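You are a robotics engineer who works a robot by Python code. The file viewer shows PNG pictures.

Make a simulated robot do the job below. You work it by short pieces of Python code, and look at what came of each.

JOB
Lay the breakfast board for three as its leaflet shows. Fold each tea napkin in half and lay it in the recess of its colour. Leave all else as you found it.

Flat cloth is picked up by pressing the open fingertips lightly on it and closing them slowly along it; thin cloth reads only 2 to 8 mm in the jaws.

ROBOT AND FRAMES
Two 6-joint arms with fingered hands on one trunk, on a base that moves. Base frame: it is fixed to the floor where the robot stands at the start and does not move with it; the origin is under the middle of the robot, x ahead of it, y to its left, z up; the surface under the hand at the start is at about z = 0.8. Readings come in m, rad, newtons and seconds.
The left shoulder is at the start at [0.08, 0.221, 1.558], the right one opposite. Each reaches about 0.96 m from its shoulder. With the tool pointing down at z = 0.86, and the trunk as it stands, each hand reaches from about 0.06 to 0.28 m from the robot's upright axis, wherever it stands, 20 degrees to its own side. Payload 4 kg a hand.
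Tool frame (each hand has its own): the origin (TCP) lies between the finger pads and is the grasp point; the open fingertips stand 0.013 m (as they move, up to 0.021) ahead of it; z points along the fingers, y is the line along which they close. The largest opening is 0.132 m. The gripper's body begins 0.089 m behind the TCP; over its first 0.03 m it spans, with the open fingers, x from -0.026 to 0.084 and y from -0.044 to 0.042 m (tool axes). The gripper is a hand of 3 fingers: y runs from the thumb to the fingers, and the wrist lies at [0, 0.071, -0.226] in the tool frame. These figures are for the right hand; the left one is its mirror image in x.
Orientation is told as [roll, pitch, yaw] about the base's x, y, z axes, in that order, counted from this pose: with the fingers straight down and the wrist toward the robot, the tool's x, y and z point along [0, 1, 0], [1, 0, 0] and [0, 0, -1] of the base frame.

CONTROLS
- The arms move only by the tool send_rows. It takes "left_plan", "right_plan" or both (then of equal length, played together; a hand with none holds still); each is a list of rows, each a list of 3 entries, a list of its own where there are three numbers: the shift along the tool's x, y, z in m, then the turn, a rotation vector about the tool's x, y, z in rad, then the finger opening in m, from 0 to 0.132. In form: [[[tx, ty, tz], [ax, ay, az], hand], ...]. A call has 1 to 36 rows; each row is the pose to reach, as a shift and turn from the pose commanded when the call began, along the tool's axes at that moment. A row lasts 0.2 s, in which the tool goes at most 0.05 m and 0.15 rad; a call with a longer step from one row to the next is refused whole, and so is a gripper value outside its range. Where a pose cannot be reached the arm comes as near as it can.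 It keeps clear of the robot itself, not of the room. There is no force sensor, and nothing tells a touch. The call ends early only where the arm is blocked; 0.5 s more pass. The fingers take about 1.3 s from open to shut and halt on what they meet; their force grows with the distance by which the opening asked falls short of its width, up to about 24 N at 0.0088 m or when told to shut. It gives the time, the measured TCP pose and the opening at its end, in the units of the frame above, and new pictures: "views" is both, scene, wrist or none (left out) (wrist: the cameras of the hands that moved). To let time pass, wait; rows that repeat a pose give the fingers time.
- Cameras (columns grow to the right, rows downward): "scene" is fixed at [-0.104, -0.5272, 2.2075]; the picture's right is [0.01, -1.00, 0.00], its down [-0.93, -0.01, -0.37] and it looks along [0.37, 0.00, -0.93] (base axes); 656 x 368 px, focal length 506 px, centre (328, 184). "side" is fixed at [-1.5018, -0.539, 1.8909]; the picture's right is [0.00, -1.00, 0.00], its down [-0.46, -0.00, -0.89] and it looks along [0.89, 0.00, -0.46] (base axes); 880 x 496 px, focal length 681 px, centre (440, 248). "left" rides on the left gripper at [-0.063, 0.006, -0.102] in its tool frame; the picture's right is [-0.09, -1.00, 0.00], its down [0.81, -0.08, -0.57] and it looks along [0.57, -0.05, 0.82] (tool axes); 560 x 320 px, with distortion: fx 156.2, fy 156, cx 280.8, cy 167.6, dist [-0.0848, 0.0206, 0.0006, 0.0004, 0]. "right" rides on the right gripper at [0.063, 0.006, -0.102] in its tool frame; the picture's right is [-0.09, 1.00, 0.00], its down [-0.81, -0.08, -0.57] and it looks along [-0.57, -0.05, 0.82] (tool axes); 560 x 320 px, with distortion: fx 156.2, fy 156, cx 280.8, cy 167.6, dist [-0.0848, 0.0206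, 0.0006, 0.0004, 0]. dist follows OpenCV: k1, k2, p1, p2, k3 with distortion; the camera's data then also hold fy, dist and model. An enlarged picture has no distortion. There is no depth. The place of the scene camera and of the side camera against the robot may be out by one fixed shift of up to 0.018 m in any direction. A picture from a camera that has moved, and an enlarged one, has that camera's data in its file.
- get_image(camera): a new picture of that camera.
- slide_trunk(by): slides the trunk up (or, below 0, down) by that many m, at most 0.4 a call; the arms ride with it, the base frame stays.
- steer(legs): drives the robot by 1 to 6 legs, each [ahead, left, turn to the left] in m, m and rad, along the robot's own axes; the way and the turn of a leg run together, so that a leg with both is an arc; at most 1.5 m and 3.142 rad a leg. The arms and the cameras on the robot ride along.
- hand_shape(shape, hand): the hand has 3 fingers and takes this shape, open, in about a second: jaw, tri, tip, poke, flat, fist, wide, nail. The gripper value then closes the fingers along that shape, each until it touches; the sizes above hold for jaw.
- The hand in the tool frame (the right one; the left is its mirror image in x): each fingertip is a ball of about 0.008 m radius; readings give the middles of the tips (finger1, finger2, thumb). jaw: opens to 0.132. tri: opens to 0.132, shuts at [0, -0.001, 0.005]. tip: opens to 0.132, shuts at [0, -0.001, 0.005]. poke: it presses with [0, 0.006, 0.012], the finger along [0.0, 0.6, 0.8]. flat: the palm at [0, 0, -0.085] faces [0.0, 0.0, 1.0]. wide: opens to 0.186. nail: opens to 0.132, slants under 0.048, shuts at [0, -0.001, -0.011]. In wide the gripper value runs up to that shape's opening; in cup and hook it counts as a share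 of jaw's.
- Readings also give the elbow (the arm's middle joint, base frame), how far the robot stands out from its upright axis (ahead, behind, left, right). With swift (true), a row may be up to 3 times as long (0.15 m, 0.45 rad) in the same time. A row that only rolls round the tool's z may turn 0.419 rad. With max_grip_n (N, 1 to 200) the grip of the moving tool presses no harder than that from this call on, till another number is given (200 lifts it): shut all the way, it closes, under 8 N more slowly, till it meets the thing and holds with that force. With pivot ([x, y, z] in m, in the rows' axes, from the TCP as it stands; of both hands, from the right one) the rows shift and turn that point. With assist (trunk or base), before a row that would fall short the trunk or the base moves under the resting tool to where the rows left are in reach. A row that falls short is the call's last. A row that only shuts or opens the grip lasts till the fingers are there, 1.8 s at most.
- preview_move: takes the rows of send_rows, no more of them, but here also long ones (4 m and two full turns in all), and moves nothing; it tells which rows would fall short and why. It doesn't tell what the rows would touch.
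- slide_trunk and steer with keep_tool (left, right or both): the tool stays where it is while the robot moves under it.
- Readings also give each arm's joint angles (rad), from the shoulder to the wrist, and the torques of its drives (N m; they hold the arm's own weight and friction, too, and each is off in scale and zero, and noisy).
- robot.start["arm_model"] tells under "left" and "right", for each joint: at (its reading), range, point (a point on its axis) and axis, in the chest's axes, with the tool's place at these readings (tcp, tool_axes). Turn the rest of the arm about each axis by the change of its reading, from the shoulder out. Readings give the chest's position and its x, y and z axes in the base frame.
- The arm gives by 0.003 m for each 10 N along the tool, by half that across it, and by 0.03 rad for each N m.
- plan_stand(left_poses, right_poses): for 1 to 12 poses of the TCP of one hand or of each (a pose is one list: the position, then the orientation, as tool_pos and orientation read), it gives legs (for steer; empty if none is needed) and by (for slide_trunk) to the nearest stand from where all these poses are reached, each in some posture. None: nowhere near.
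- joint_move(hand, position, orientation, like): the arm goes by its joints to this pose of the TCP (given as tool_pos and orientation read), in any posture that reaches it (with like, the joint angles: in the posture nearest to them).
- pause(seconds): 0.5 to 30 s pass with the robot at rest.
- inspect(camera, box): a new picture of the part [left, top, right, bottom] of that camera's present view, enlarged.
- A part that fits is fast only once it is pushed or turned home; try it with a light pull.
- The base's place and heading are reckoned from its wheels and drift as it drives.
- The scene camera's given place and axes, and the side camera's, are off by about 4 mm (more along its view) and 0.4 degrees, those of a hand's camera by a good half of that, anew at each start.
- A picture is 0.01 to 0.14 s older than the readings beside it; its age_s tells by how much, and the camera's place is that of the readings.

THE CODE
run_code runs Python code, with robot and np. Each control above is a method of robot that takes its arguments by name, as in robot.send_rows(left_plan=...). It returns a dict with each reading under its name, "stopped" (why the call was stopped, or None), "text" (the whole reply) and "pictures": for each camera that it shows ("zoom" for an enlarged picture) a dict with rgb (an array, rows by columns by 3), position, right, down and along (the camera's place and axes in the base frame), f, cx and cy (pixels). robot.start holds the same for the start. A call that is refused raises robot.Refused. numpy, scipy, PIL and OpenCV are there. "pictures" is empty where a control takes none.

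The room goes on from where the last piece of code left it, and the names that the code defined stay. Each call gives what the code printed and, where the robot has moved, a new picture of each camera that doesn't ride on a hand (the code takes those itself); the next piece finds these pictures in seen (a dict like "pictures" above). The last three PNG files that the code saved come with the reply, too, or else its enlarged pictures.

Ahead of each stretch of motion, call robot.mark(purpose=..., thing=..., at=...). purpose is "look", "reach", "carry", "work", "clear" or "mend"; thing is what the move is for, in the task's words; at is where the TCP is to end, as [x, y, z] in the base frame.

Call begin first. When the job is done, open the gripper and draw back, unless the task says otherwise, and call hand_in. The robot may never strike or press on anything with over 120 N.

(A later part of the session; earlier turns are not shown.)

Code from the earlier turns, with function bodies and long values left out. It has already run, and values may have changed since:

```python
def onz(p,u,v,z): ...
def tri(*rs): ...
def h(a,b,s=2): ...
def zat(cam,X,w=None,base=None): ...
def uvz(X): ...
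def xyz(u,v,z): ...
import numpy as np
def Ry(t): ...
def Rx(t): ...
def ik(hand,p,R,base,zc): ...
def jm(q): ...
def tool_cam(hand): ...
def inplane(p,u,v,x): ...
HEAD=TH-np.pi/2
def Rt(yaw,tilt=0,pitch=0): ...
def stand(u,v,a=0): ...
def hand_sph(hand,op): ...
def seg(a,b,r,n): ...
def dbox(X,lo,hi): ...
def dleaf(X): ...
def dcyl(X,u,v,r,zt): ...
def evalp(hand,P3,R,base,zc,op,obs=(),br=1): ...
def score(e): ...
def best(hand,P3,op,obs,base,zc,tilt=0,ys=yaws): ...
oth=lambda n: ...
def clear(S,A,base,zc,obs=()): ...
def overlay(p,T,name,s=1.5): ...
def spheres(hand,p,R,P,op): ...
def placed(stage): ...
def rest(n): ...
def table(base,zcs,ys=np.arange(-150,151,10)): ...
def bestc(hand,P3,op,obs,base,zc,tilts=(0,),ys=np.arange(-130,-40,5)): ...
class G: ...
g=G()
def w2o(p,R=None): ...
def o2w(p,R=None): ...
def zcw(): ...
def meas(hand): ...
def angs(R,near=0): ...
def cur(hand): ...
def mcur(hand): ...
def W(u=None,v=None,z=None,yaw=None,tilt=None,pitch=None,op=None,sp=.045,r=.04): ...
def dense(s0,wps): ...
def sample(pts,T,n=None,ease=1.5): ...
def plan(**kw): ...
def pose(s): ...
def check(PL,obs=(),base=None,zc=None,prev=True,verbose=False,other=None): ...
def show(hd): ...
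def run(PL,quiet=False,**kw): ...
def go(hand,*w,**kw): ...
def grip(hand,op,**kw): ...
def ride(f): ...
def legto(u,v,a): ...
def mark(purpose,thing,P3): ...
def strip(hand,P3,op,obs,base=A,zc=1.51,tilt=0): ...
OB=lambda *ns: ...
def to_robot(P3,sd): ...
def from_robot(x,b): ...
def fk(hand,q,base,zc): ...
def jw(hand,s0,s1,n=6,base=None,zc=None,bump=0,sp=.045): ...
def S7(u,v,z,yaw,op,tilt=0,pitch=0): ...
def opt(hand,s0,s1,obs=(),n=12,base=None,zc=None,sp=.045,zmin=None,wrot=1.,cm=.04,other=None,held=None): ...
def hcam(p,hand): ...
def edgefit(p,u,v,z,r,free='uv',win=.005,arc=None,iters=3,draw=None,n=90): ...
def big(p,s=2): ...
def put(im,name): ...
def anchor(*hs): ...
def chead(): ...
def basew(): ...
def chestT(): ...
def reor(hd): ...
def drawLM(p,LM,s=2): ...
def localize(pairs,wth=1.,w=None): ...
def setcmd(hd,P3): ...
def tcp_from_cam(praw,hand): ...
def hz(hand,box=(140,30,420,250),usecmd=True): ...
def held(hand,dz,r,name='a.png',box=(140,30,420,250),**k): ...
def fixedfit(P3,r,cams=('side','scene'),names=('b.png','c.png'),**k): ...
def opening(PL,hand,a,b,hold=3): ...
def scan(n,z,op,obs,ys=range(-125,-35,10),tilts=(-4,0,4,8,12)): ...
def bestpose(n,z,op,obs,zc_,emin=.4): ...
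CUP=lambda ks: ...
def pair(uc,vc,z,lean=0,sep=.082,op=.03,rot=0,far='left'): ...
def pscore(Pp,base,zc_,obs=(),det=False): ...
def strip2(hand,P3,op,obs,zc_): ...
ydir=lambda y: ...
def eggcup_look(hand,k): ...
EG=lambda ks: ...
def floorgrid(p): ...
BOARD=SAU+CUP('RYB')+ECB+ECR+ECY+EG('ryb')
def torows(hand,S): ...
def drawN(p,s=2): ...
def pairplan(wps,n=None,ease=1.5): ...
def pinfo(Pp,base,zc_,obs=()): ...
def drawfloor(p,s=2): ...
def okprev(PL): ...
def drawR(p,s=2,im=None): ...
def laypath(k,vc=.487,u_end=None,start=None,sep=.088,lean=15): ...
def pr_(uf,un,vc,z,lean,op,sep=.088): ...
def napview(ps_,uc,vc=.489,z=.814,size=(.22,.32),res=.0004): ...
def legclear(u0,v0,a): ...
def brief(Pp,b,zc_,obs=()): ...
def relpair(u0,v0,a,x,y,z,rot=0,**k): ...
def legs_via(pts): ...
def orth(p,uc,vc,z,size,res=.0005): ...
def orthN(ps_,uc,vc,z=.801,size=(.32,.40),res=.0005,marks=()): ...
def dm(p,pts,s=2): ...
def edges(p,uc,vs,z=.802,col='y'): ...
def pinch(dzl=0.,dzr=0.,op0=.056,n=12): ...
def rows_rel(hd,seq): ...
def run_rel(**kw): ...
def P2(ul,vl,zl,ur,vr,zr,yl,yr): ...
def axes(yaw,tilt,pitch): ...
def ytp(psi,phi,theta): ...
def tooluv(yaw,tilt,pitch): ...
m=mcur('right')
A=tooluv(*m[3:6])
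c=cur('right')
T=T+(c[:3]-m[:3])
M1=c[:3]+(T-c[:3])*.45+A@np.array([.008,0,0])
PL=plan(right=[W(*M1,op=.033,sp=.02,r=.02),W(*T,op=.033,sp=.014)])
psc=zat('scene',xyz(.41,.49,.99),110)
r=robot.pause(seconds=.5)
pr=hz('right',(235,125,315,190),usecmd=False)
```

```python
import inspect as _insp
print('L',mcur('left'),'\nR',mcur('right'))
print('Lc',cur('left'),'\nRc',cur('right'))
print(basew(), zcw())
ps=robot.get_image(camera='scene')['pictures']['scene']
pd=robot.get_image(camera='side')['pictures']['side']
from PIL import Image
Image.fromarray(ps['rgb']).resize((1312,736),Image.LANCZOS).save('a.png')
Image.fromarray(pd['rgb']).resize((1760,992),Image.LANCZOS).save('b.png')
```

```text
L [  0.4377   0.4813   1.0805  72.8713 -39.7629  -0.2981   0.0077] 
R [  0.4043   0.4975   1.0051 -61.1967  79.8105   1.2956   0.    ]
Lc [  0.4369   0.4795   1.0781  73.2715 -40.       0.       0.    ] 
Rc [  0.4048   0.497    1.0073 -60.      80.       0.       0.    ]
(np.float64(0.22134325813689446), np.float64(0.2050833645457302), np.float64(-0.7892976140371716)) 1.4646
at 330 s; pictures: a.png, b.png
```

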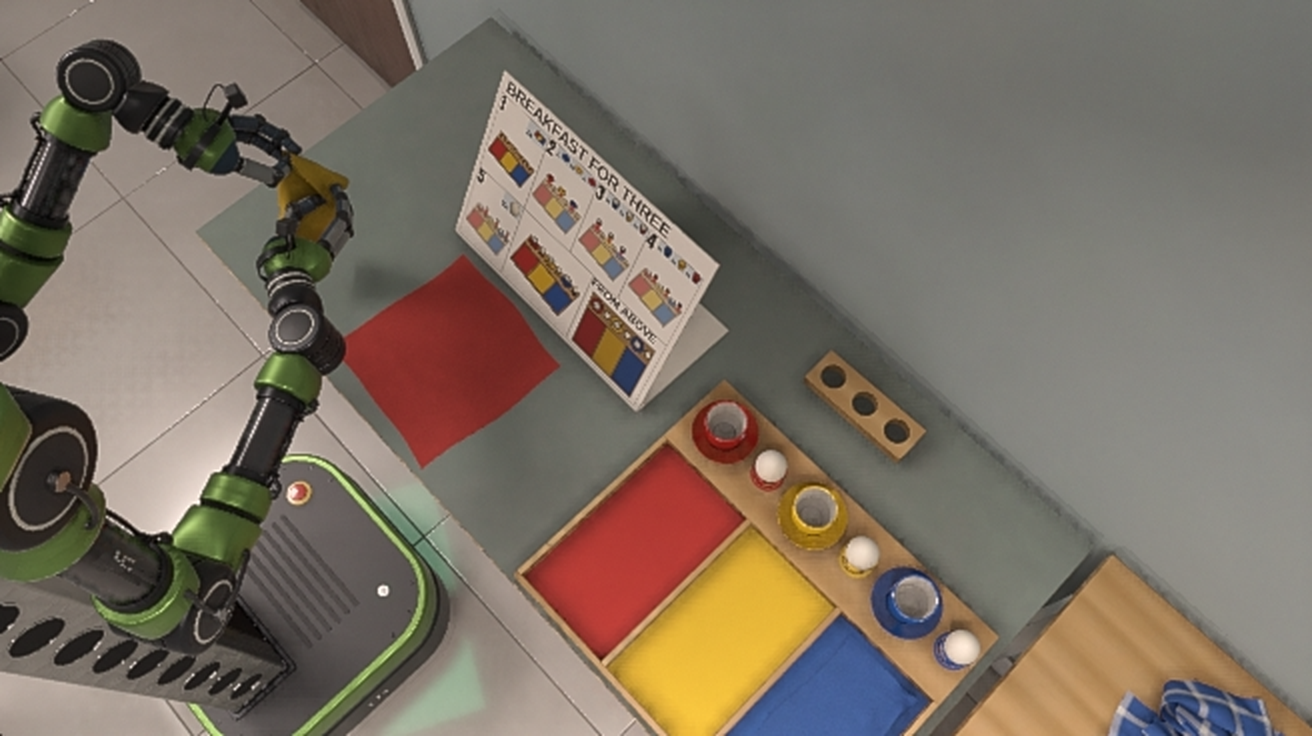

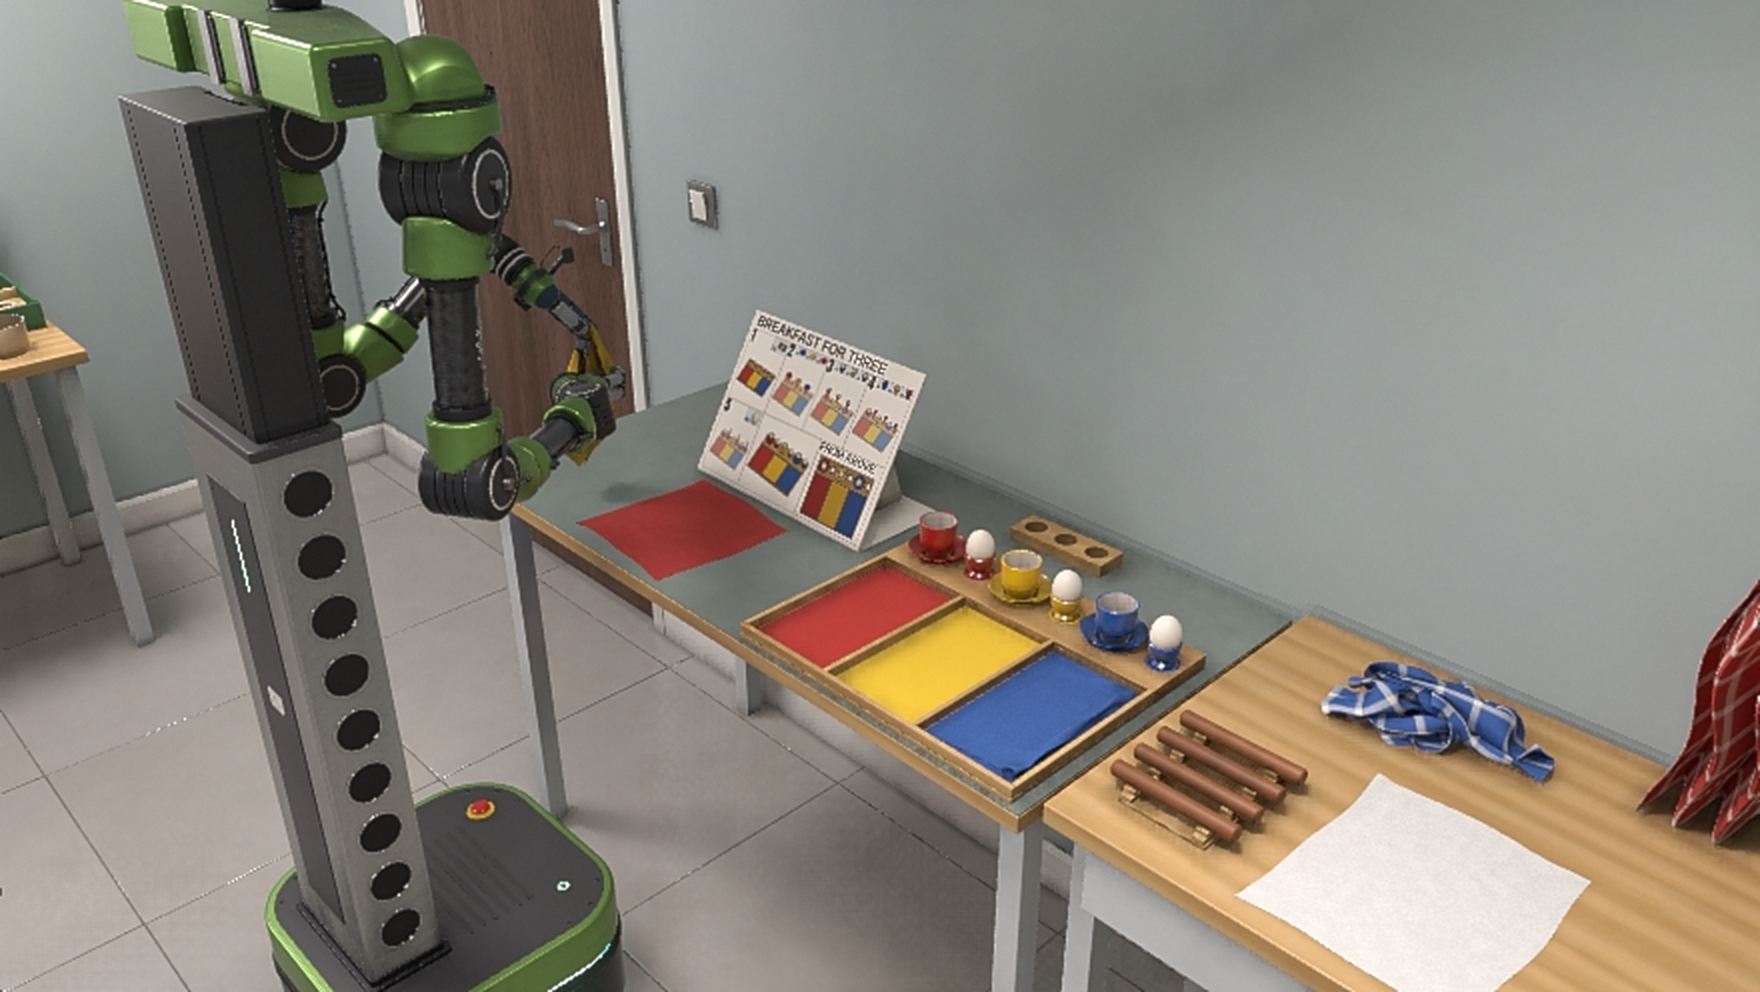

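```python
pl=robot.get_image(camera='left')['pictures']['left']
pr=robot.get_image(camera='right')['pictures']['right']
im=np.vstack([pl['rgb'],pr['rgb']])
Image.fromarray(im).resize((1120,1280),Image.LANCZOS).save('a.png')
z1=robot.inspect(camera='scene',box=[100,50,210,140])['pictures']['zoom']
z2=robot.inspect(camera='side',box=[240,130,360,250])['pictures']['zoom']
Image.fromarray(z1['rgb']).save('b.png');Image.fromarray(z2['rgb']).save('c.png')
```

```text
at 330 s; pictures: a.png, b.png, c.png
```

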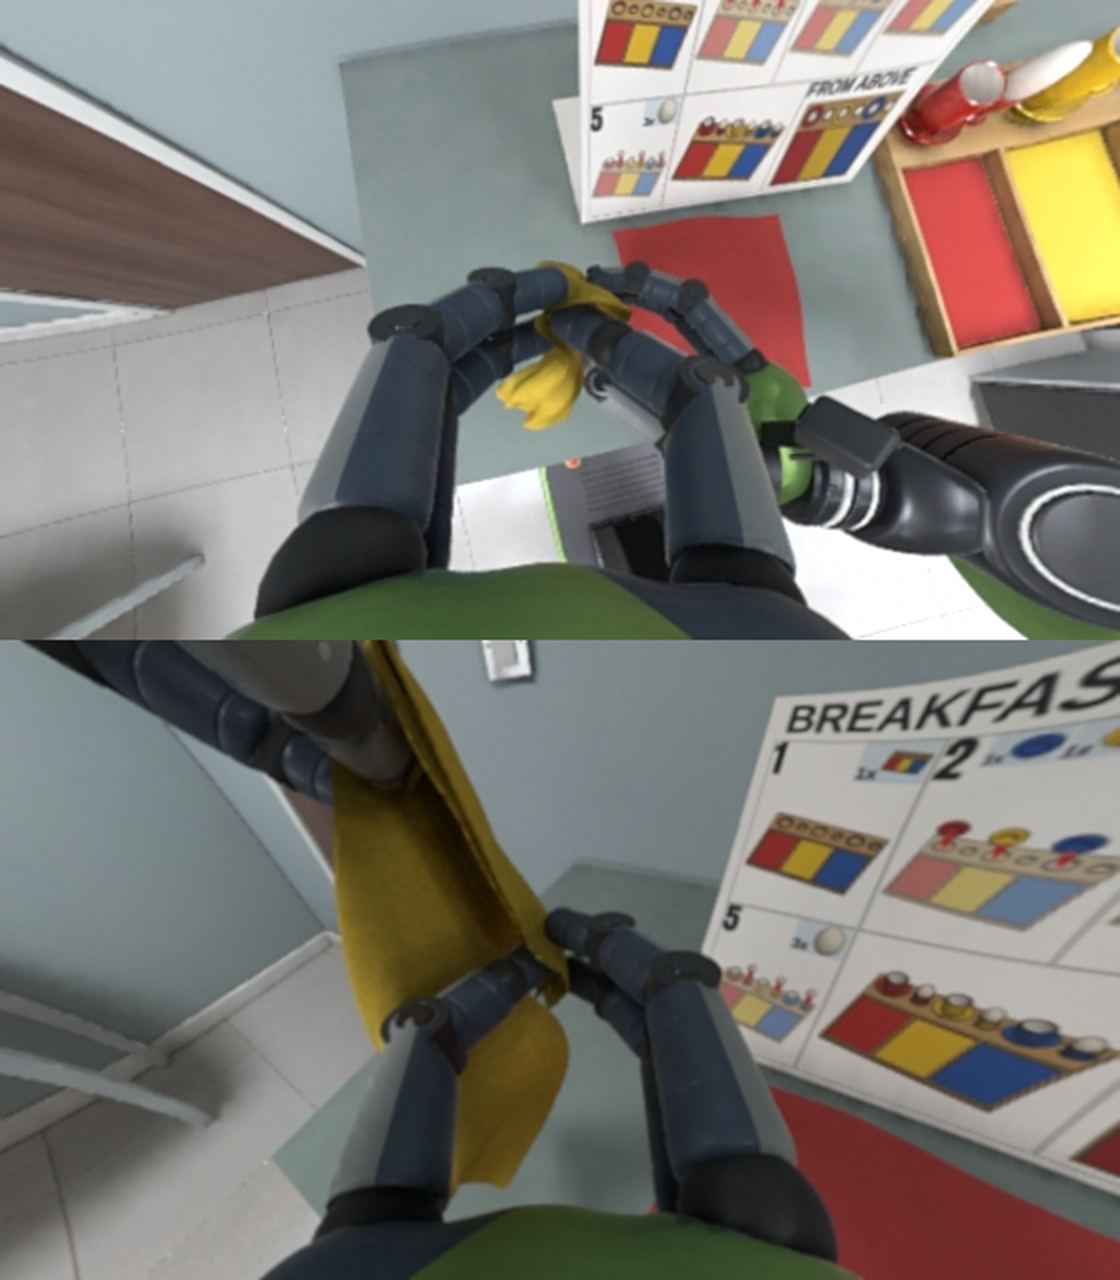

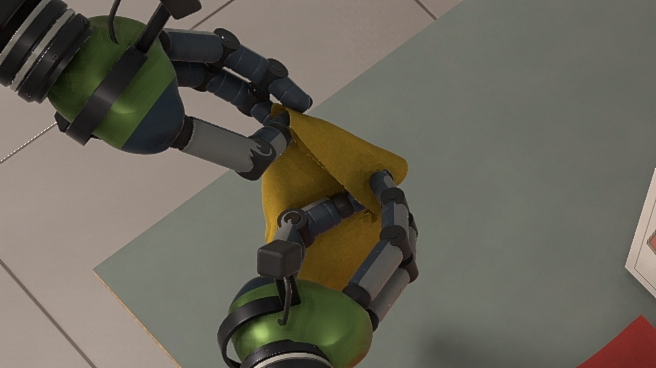

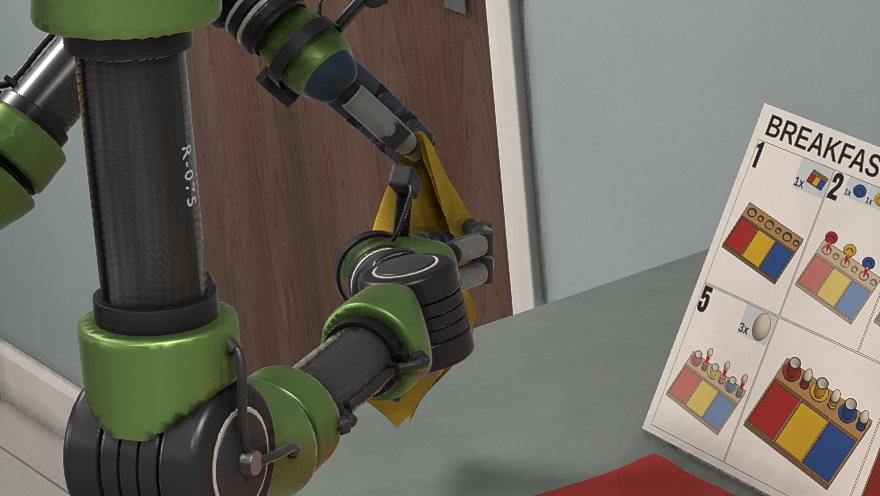

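```python
print(tooluv(73,-40,0).round(2)); print(tooluv(-60,80,0).round(2)); print(tooluv(90,0,15).round(2))
def P2(L,R_,op=0): return {'left':S7(L[0],L[1],L[2],L[3],op,L[4],L[5]),'right':S7(R_[0],R_[1],R_[2],R_[3],op,R_[4],R_[5])}
b0=basew()
print('now',brief(P2((.437,.48,1.078,73,-40,0),(.405,.497,1.007,-60,80,0)),b0,zcw()))
for L in [(.42,.48,1.08,73,-40,0),(.42,.48,1.08,55,-45,0),(.42,.48,1.08,40,-50,0)]:
  for R_ in [(.335,.49,1.10,-45,35,0),(.335,.49,1.10,-50,50,0),(.335,.49,1.10,-40,60,0),(.335,.49,1.10,-60,45,0)]:
    print(L[3:],R_[3:],brief(P2(L,R_),b0,zcw()))
print('final')
for v0 in [0.0,.04,.08]:
  for zc_ in [1.40,1.465]:
    for L in [(-.326,.567,.832,90,-15,10),(-.326,.567,.832,75,-25,10),(-.326,.567,.832,60,-30,0)]:
      print(v0,zc_,L[3:],[brief(P2(L,R_),stand(-.376,v0,0),zc_,BOARD) for R_ in [(-.412,.592,.832,-45,20,0),(-.412,.592,.832,-45,35,0),(-.412,.592,.832,-30,25,-15)]])
```

```text
[[ 0.22  0.96 -0.19]
 [-0.73  0.29  0.61]
 [-0.64  0.   -0.77]]
[[ 0.09 -0.87  0.49]
 [ 0.15  0.5   0.85]
 [ 0.98  0.   -0.17]]
[[-0.    0.97 -0.26]
 [-1.    0.    0.  ]
 [ 0.   -0.26 -0.97]]
now s29 aa41 el2.34/1.78
(73, -40, 0) (-45, 35, 0) s30 aa48 el2.35/2.11
(73, -40, 0) (-50, 50, 0) s30 aa48 el2.35/2.19
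(73, -40, 0) (-40, 60, 0) s30 aa49 el2.35/2.11
(73, -40, 0) (-60, 45, 0) s30 aa42 el2.35/2.24
(55, -45, 0) (-45, 35, 0) s28 aa53 el2.24/2.11
(55, -45, 0) (-50, 50, 0) s28 aa52 el2.24/2.19
(55, -45, 0) (-40, 60, 0) s28 aa52 el2.24/2.11
(55, -45, 0) (-60, 45, 0) s28 aa53 el2.24/2.24
(40, -50, 0) (-45, 35, 0) s-27 aa53 el2.11/2.11
(40, -50, 0) (-50, 50, 0) s-27 aa53 el2.11/2.19
(40, -50, 0) (-40, 60, 0) s-27 aa52 el2.11/2.11
(40, -50, 0) (-60, 45, 0) s-27 aa53 el2.11/2.24
final
0.0 1.4 (90, -15, 10) ['s50 aa39 el1.52/1.24', 's46 aa46 el1.52/1.33', 's50 aa27 el1.52/1.39']
0.0 1.4 (75, -25, 10) ['s50 aa47 el1.50/1.24', 's46 aa53 el1.50/1.33', 's50 aa34 el1.50/1.39']
0.0 1.4 (60, -30, 0) ['s50 aa38 el1.53/1.24', 's46 aa53 el1.53/1.33', 's50 aa17 el1.53/1.39']
0.0 1.465 (90, -15, 10) ['s50 aa39 el1.31/1.00', 's47 aa46 el1.31/1.09', 's50 aa27 el1.31/1.17']
0.0 1.465 (75, -25, 10) ['s50 aa47 el1.28/1.00', 's47 aa53 el1.28/1.09', 's50 aa34 el1.28/1.17']
0.0 1.465 (60, -30, 0) ['s50 aa38 el1.32/1.00', 's47 aa53 el1.32/1.09', 's50 aa17 el1.32/1.17']
0.04 1.4 (90, -15, 10) ['s50 aa39 el1.65/1.41', 's46 aa46 el1.65/1.48', 's50 aa27 el1.65/1.54']
0.04 1.4 (75, -25, 10) ['s50 aa47 el1.63/1.41', 's46 aa53 el1.63/1.48', 's50 aa34 el1.63/1.54']
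0.04 1.4 (60, -30, 0) ['s50 aa38 el1.66/1.41', 's46 aa53 el1.66/1.48', 's50 aa17 el1.66/1.54']
0.04 1.465 (90, -15, 10) ['s50 aa39 el1.45/1.19', 's47 aa46 el1.45/1.26', 's50 aa27 el1.45/1.34']
0.04 1.465 (75, -25, 10) ['s50 aa47 el1.42/1.19', 's47 aa53 el1.42/1.26', 's50 aa34 el1.42/1.34']
0.04 1.465 (60, -30, 0) ['s50 aa38 el1.45/1.19', 's47 aa53 el1.45/1.26', 's50 aa17 el1.45/1.34']
0.08 1.4 (90, -15, 10) ['s49 aa39 el1.77/1.56', 's46 aa46 el1.77/1.61', 's49 aa27 el1.77/1.67']
0.08 1.4 (75, -25, 10) ['s47 aa47 el1.75/1.56', 's46 aa53 el1.75/1.61', 's47 aa34 el1.75/1.67']
0.08 1.4 (60, -30, 0) ['s45 aa38 el1.77/1.56', 's45 aa53 el1.77/1.61', 's45 aa17 el1.77/1.67']
0.08 1.465 (90, -15, 10) ['s50 aa39 el1.57/1.35', 's47 aa46 el1.57/1.40', 's50 aa27 el1.57/1.47']
0.08 1.465 (75, -25, 10) ['s50 aa47 el1.54/1.35', 's47 aa53 el1.54/1.40', 's50 aa34 el1.54/1.47']
0.08 1.465 (60, -30, 0) ['s48 aa38 el1.57/1.35', 's47 aa53 el1.57/1.40', 's48 aa17 el1.57/1.47']
at 330 s; pictures: none, as the robot has not moved
```

```python
PL=plan(left=[W(.434,.476,1.08,69,-40,0,0,sp=.012),W(.43,.47,1.08,65,-40,0,0,sp=.012)],
        right=[W(.367,.495,1.035,-56,66,0,0,sp=.014,r=.03),W(.345,.485,1.092,-50,45,0,0,sp=.014,r=.03)])
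print({k:len(v) for k,v in PL.items()} if isinstance(PL,dict) else len(PL))
assert okprev(PL)
```

```text
{'left': 10, 'right': 10}
left 10 rows {'wall': (467, 1), 'leaf': (260, 1), 'table': (236, 10), 'col': (29, 1), 'obj': (619, 10)} jm [1.75 0.97 0.22 1.87 0.17 1.72] |q6|min 1.72 dq 0.02
right 10 rows {'wall': (449, 3), 'leaf': (191, 1), 'table': (100, 1), 'col': (39, 7), 'obj': (473, 4)} jm [1.35 0.91 0.39 1.52 0.35 1.77] |q6|min 0.73 dq 0.14
arm-arm 20 mm row 7
preview: every row is in reach
at 330 s; pictures: scene, side
```

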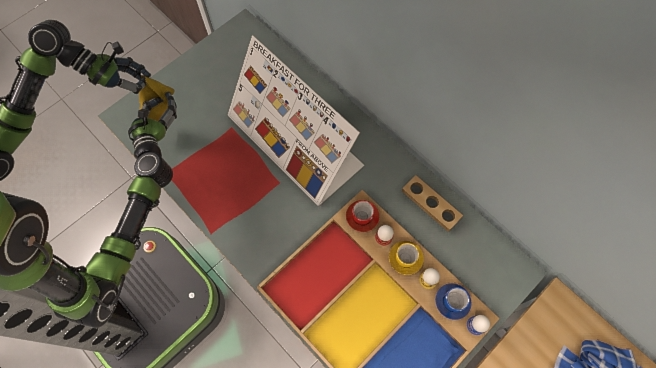

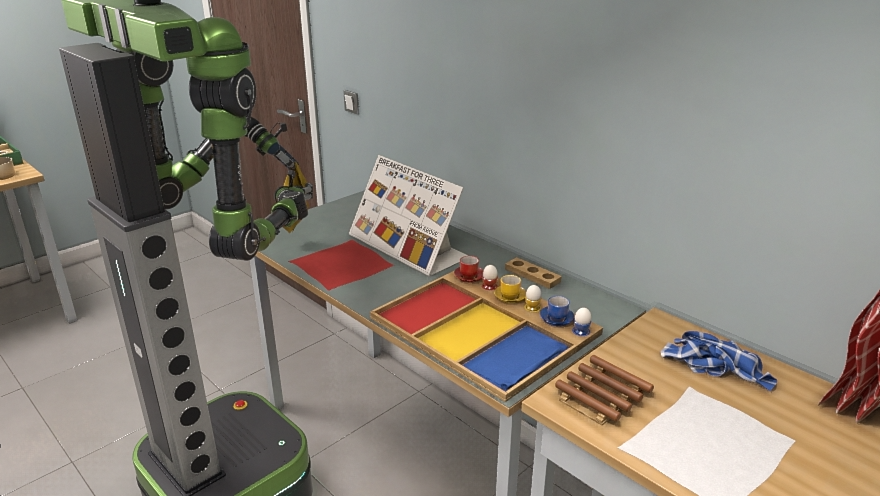

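```python
mark('work','yellow tea napkin: spread the doubled napkin between both hands',(.345,.485,1.092))
r=run(PL)
def looks(sb=[100,50,230,160],db=[240,130,380,260]):
    global pl,pr
    pl=robot.get_image(camera='left')['pictures']['left']
    pr=robot.get_image(camera='right')['pictures']['right']
    Image.fromarray(np.vstack([pl['rgb'],pr['rgb']])).resize((1120,1280),Image.LANCZOS).save('a.png')
    z1=robot.inspect(camera='scene',box=sb)['pictures']['zoom']
    z2=robot.inspect(camera='side',box=db)['pictures']['zoom']
    Image.fromarray(z1['rgb']).save('b.png');Image.fromarray(z2['rgb']).save('c.png')
looks()
print(mcur('left'),mcur('right'))
```

```text
left meas [  0.4292   0.4713   1.0833  64.7921 -39.7632   0.1491   0.0077] err [-0.0008  0.0013  0.0033 -0.2079  0.2368  0.1491] 
   tips [[-0.0114, 0.0065, 0.0024], [0.0117, 0.0086, 0.0034], [-0.0003, -0.0037, -0.0007]] q [0.119, -0.148, 0.0, 2.332, 0.993, -1.854, 1.215] zc 1.4686
right meas [  0.346    0.4889   1.0891 -50.1224  44.8048   0.323    0.    ] err [ 0.001   0.0039 -0.0029 -0.1224 -0.1952  0.323 ] 
   tips [[0.0129, 0.0042, 0.0047], [-0.0116, 0.0065, 0.0063], [-0.0007, -0.0071, 0.0044]] q [-0.323, -0.009, 0.0, 2.162, 0.927, -1.648, 1.229] zc 1.4686
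[  0.4292   0.4713   1.0833  64.7921 -39.7632   0.1491   0.0077] [  0.346    0.4889   1.0891 -50.1224  44.8048   0.323    0.    ]
at 336 s; pictures: scene, side, a.png, b.png, c.png
```

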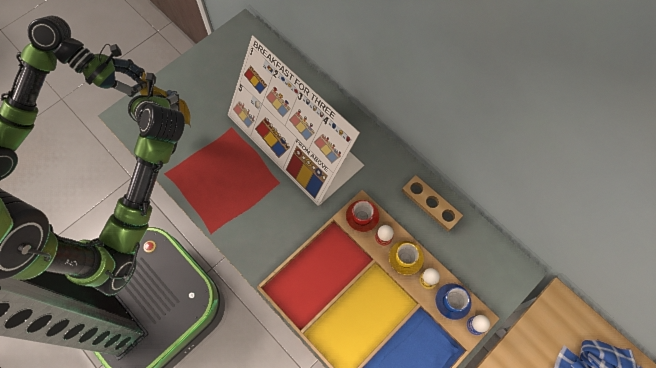

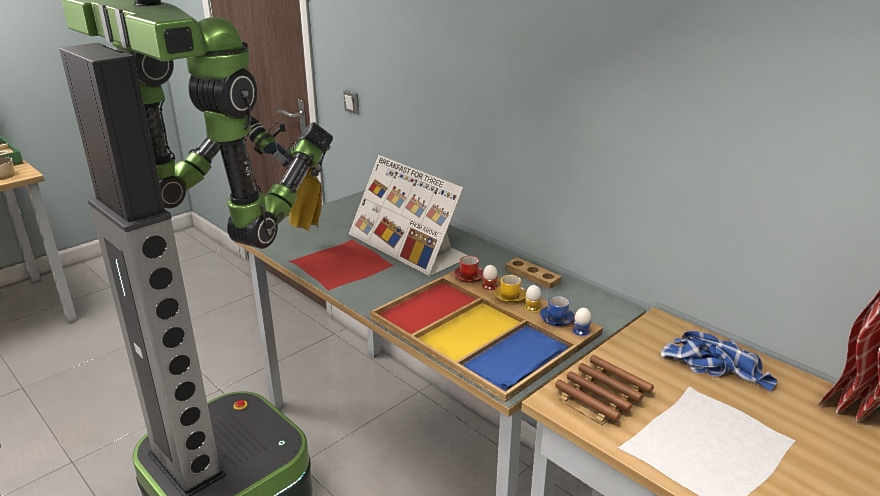

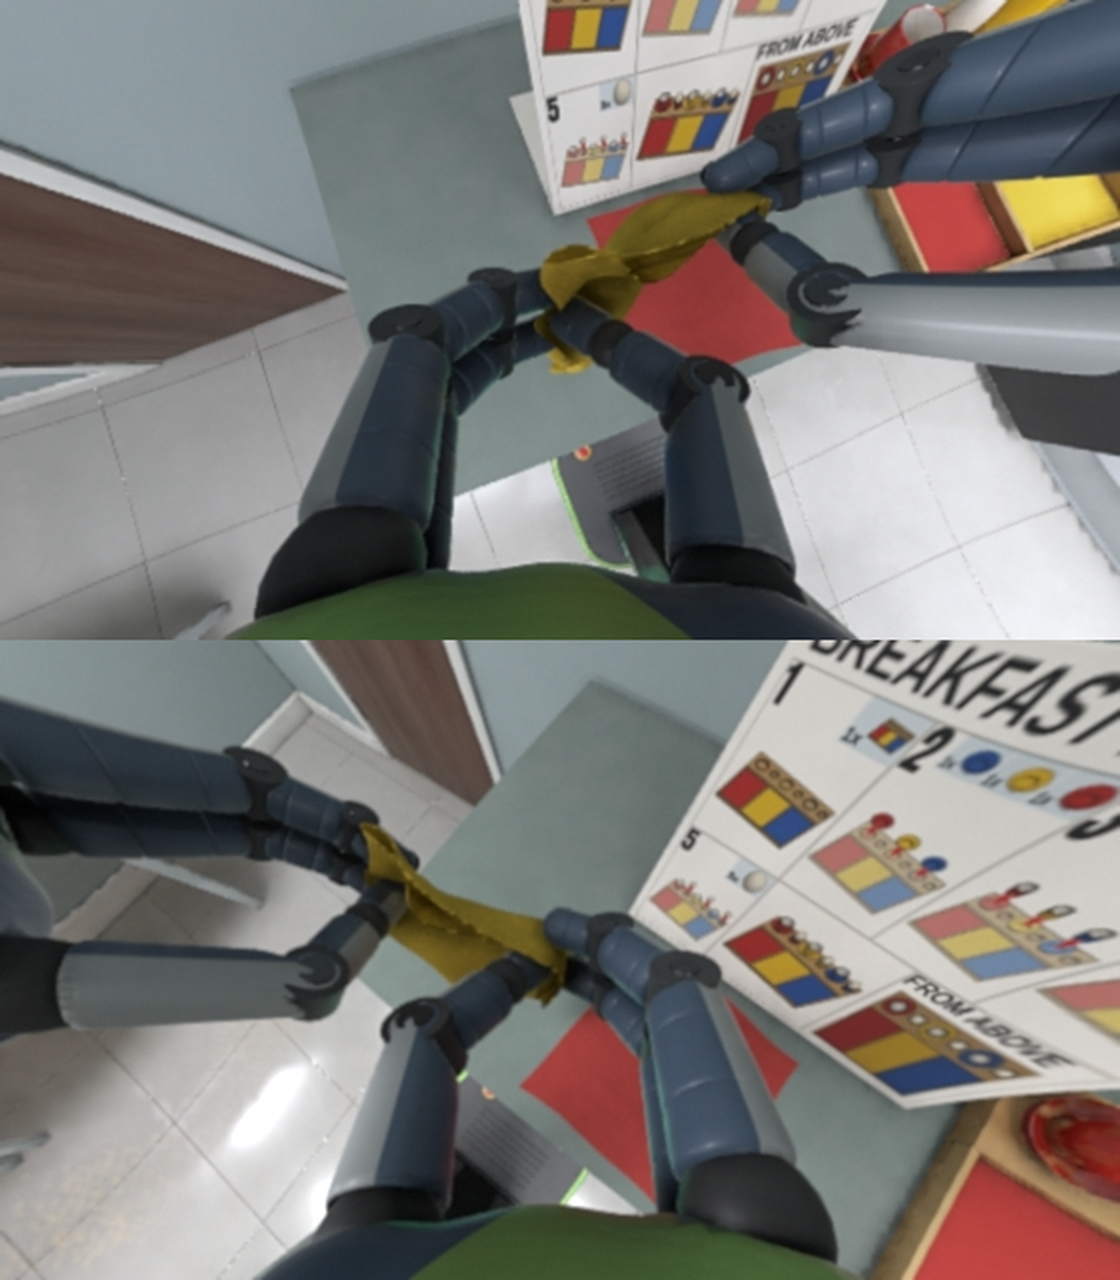

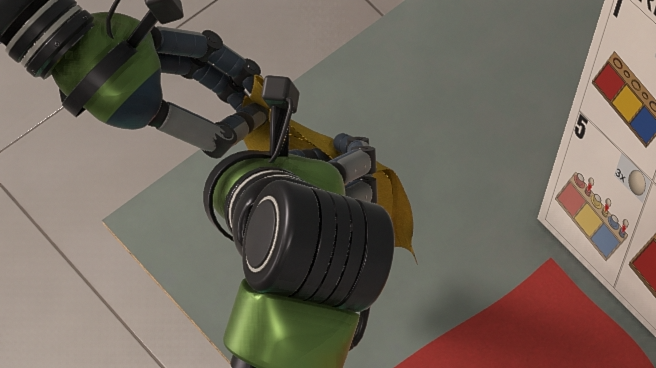

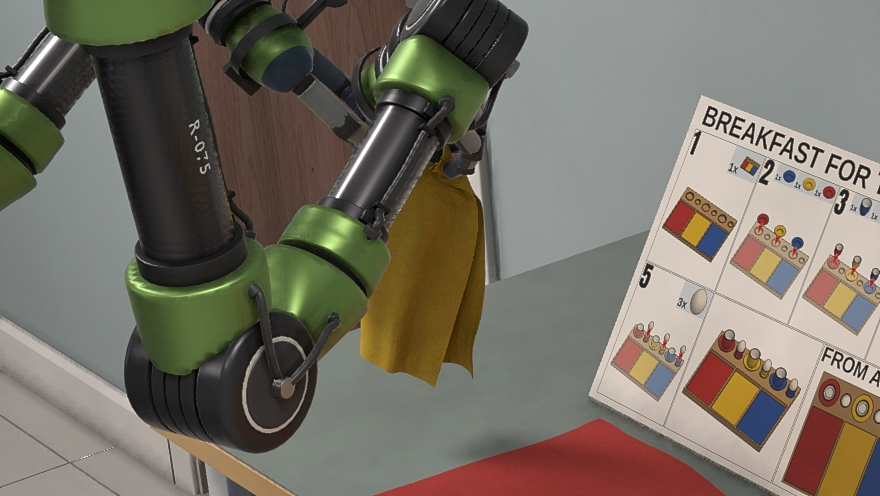

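```python
for zc_ in [1.42,1.468]:
  for v0 in [-.12,-.09,-.06,-.03,0]:
    b=stand(-.40,v0,0)
    print(zc_,v0,brief(P2((-.326,.325,1.04,65,-40,0),(-.410,.338,1.055,-50,45,0)),b,zc_,BOARD),'|',
          brief(P2((-.326,.325,1.04,65,-25,0),(-.410,.338,1.055,-50,30,0)),b,zc_,BOARD),'|',
          brief(P2((-.326,.565,.832,85,-10,10),(-.412,.592,.832,-45,20,0)),b,zc_,BOARD),'|',
          brief(P2((-.326,.565,.832,85,-10,10),(-.412,.592,.832,-55,25,-5)),b,zc_,BOARD))
```

```text
1.42 -0.12 s31 aa51 el2.38/2.27 | s8 aa39 el2.31/2.21 | -- | s50 aa34 el0.74/0.64
1.42 -0.09 s31 aa51 el2.45/2.35 | s10 aa39 el2.39/2.30 | s50 aa40 el0.96/0.45 | s50 aa34 el0.96/0.89
1.42 -0.06 s14 aa51 el2.52/2.42 | s13 aa39 el2.47/2.38 | s50 aa40 el1.13/0.79 | s50 aa34 el1.13/1.07
1.42 -0.03 s-3 aa51 el2.58/2.49 | s7 aa39 el2.54/2.45 | s50 aa40 el1.27/0.99 | s50 aa34 el1.27/1.21
1.42 0 s-20 aa51 el2.63/2.55 | s-12 aa39 el2.61/2.52 | s50 aa40 el1.39/1.15 | s50 aa34 el1.39/1.34
1.468 -0.12 s30 aa51 el2.28/2.18 | s35 aa39 el2.22/2.13 | -- | --
1.468 -0.09 s33 aa51 el2.34/2.25 | s34 aa39 el2.30/2.22 | -- | s50 aa34 el0.70/0.59
1.468 -0.06 s37 aa51 el2.41/2.32 | s34 aa39 el2.37/2.29 | s50 aa40 el0.92/0.39 | s50 aa34 el0.92/0.85
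1.468 -0.03 s30 aa51 el2.46/2.38 | s37 aa39 el2.44/2.37 | s50 aa40 el1.09/0.76 | s50 aa34 el1.09/1.03
1.468 0 s15 aa51 el2.51/2.44 | s18 aa39 el2.50/2.43 | s50 aa40 el1.22/0.96 | s50 aa34 el1.22/1.17
at 336 s; pictures: none, as the robot has not moved
```

```python
mark('carry','yellow tea napkin',(-.332,.445,1.085))
r=ride(lambda: robot.steer(legs=legs_via([(-.42,-.03,0)])))
print(r['stopped'] if isinstance(r,dict) else r)
b=basew(); print(uvz([b[0],b[1],0])[:2],np.degrees(b[2]-HEAD),zcw())
print(mcur('left'),mcur('right'))
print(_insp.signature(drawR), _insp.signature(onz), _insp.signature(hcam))
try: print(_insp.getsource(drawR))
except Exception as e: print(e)
```

```text
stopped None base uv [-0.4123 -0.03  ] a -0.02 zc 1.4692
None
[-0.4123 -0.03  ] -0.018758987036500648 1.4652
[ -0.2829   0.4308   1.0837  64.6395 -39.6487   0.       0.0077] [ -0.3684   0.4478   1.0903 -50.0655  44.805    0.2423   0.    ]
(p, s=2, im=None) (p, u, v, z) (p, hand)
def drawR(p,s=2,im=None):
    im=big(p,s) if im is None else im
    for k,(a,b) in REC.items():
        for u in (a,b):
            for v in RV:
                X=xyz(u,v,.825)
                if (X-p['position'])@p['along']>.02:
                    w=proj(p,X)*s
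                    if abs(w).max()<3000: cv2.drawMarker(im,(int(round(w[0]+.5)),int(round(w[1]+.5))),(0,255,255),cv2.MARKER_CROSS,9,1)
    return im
at 341 s; pictures: scene, side
```

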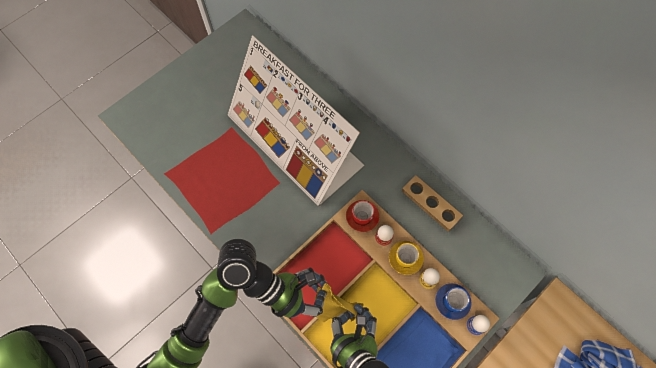

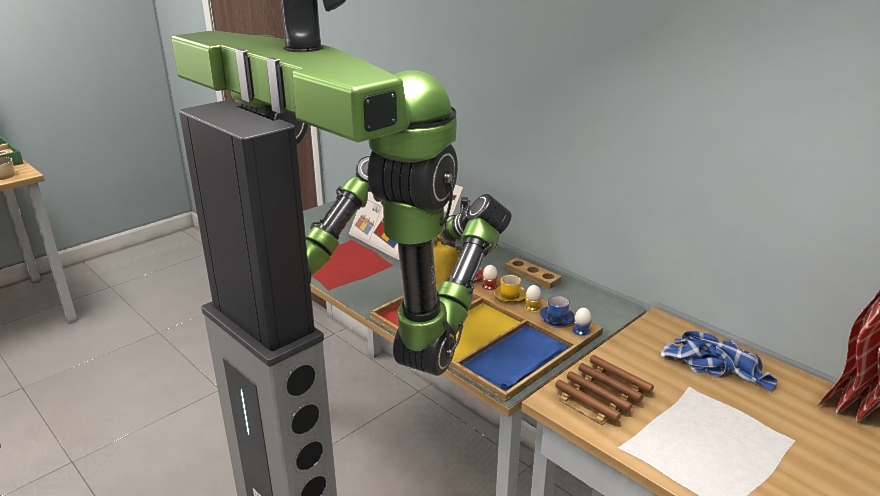

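```python
pl=hz('left',(140,40,480,260),usecmd=False); pr=hz('right',(100,40,440,260),usecmd=False)
put(drawR(pl),'a.png'); put(drawR(pr),'b.png')
print(pl['rgb'].shape,pr['rgb'].shape)
z1=robot.inspect(camera='scene',box=[280,260,420,368])['pictures']['zoom']; Image.fromarray(z1['rgb']).save('c.png')
```

```text
(318, 560, 3) (318, 560, 3)
at 346 s; pictures: a.png, b.png, c.png
```

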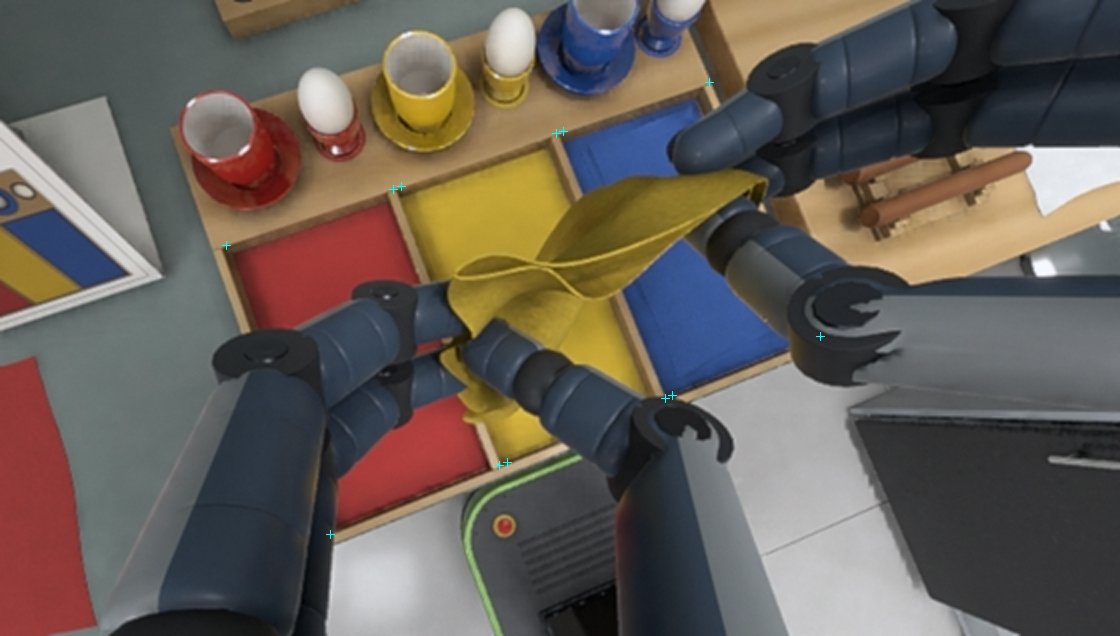

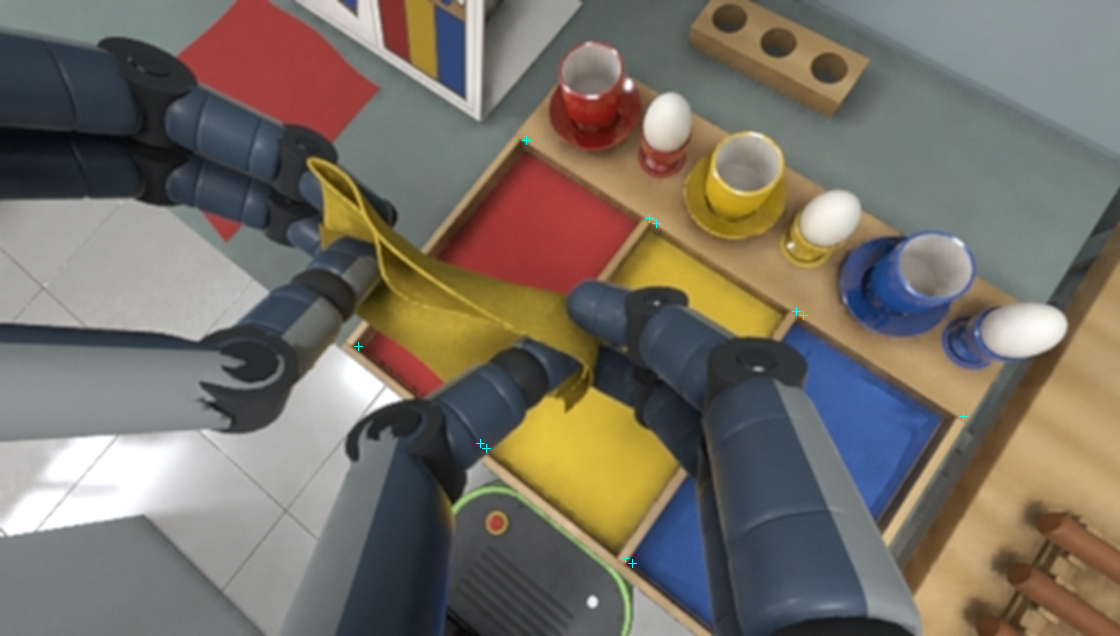

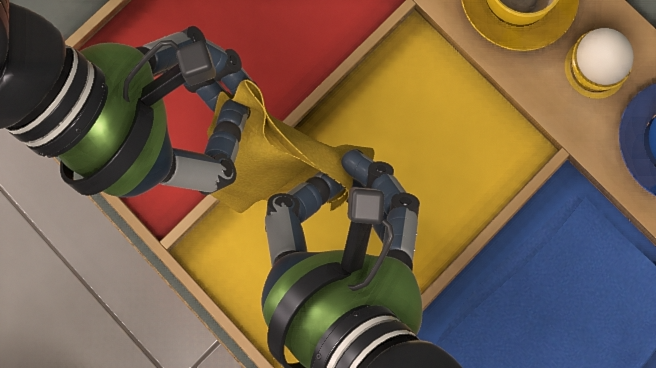

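```python
def m(p,x,y,z=.825): return uvz(onz(p,*h(x,y),z))
prs=[((-.128,.627),m(pl,223,247)),((-.292,.627),m(pl,392,192)),((-.4598,.627),m(pl,555,137)),((-.6235,.627),m(pl,703,87)),((-.292,.351),m(pl,497,468)),((-.4598,.351),m(pl,663,398)),
     ((-.128,.627),m(pr,521,139)),((-.292,.627),m(pr,647,219)),((-.4598,.627),m(pr,792,310)),((-.6235,.627),m(pr,954,414)),((-.4598,.351),m(pr,621,558))]
for a,b in prs: print(a,(np.array(b[:2])-a).round(4))
localize(prs)
pl=hz('left',(140,40,480,260),usecmd=False); pr=hz('right',(100,40,440,260),usecmd=False)
put(drawR(pl),'a.png'); put(drawR(pr),'b.png')
print(mcur('left'),mcur('right'))
```

```text
(-0.128, 0.627) [ 0.0029 -0.001 ]
(-0.292, 0.627) [ 0.0053 -0.0033]
(-0.4598, 0.627) [ 0.0059 -0.0038]
(-0.6235, 0.627) [ 0.0075 -0.0041]
(-0.292, 0.351) [ 0.0066 -0.002 ]
(-0.4598, 0.351) [0.0054 0.0004]
(-0.128, 0.627) [ 0.0042 -0.0017]
(-0.292, 0.627) [ 0.0049 -0.0021]
(-0.4598, 0.627) [ 0.0068 -0.0015]
(-0.6235, 0.627) [ 0.0065 -0.0028]
(-0.4598, 0.351) [ 0.0061 -0.0026]
shift [ 0.0056 -0.0022] deg -0.15 res mm [ 1.4  2.2  1.  -0.8  0.6 -1.2 -0.5 -2.4 -0.3 -0.3 -1.4  2.5  1.   0.8
  0.4  0.3 -1.6 -0.3 -0.7 -0.7  0.1 -0.1] base [-0.4194 -0.0277] 0.13
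[ -0.2889   0.4327   1.0837  64.7855 -39.6487   0.       0.0077] [ -0.3743   0.45     1.0903 -49.9195  44.805    0.2423   0.    ]
at 349 s; pictures: a.png, b.png
```

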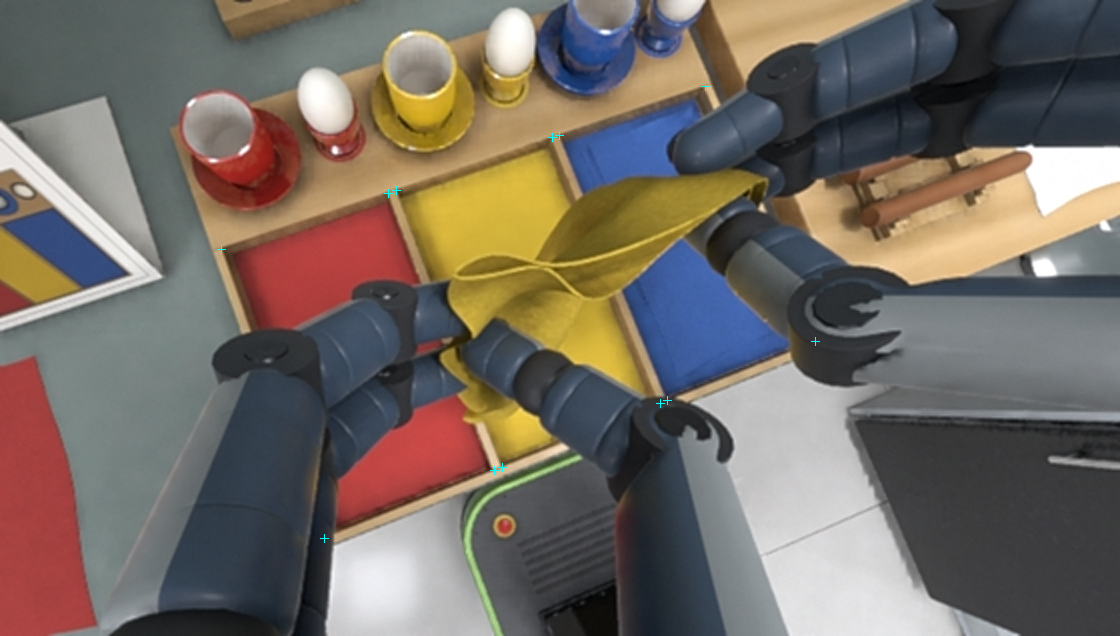

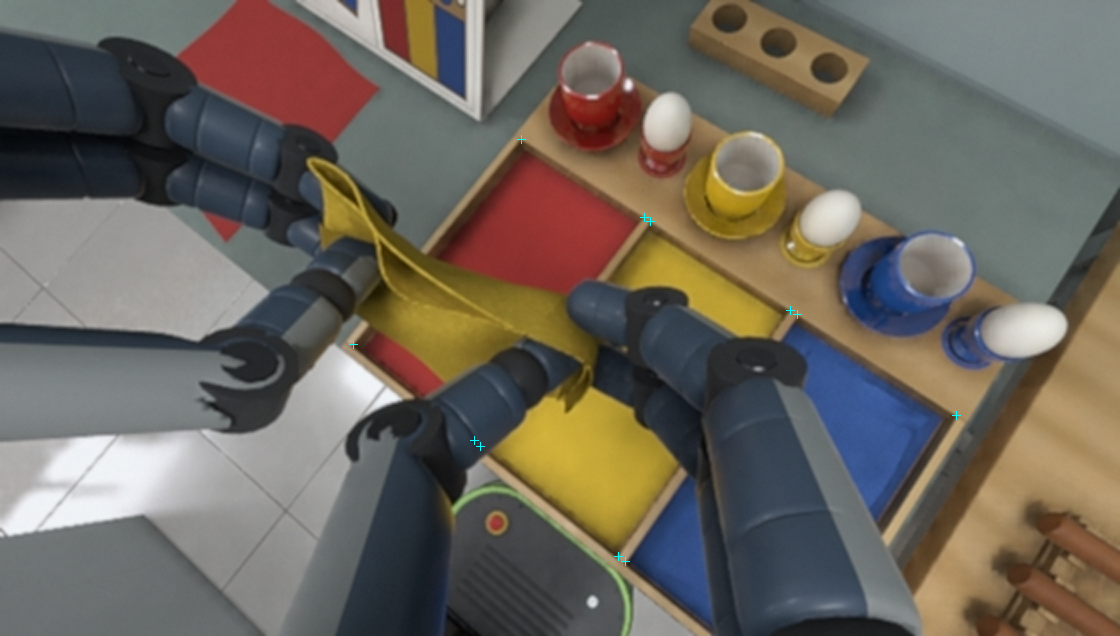

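```python
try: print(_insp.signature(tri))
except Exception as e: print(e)
def T2(a,b): 
    o=tri([(pl,*h(*a)),(pr,*h(*b))]); return o
try:
    o=T2((455,275),(312,160)); print(o)
except Exception as e: print('err',e)
for z in (.86,.88): print(z,[m(pl,*q,z).round(3) for q in [(470,418),(443,358),(515,410)]])
zs=zat('scene',xyz(-.33,.44,.92),90); zd=zat('side',xyz(-.33,.44,.95),130)
put(big(zs,2),'a.png'); put(big(zd,1),'b.png')
```

```text
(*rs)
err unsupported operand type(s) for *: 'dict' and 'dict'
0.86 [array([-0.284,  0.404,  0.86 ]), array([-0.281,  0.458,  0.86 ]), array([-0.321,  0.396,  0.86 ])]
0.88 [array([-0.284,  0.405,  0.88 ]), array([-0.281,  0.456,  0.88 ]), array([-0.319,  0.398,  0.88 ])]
at 350 s; pictures: a.png, b.png
```

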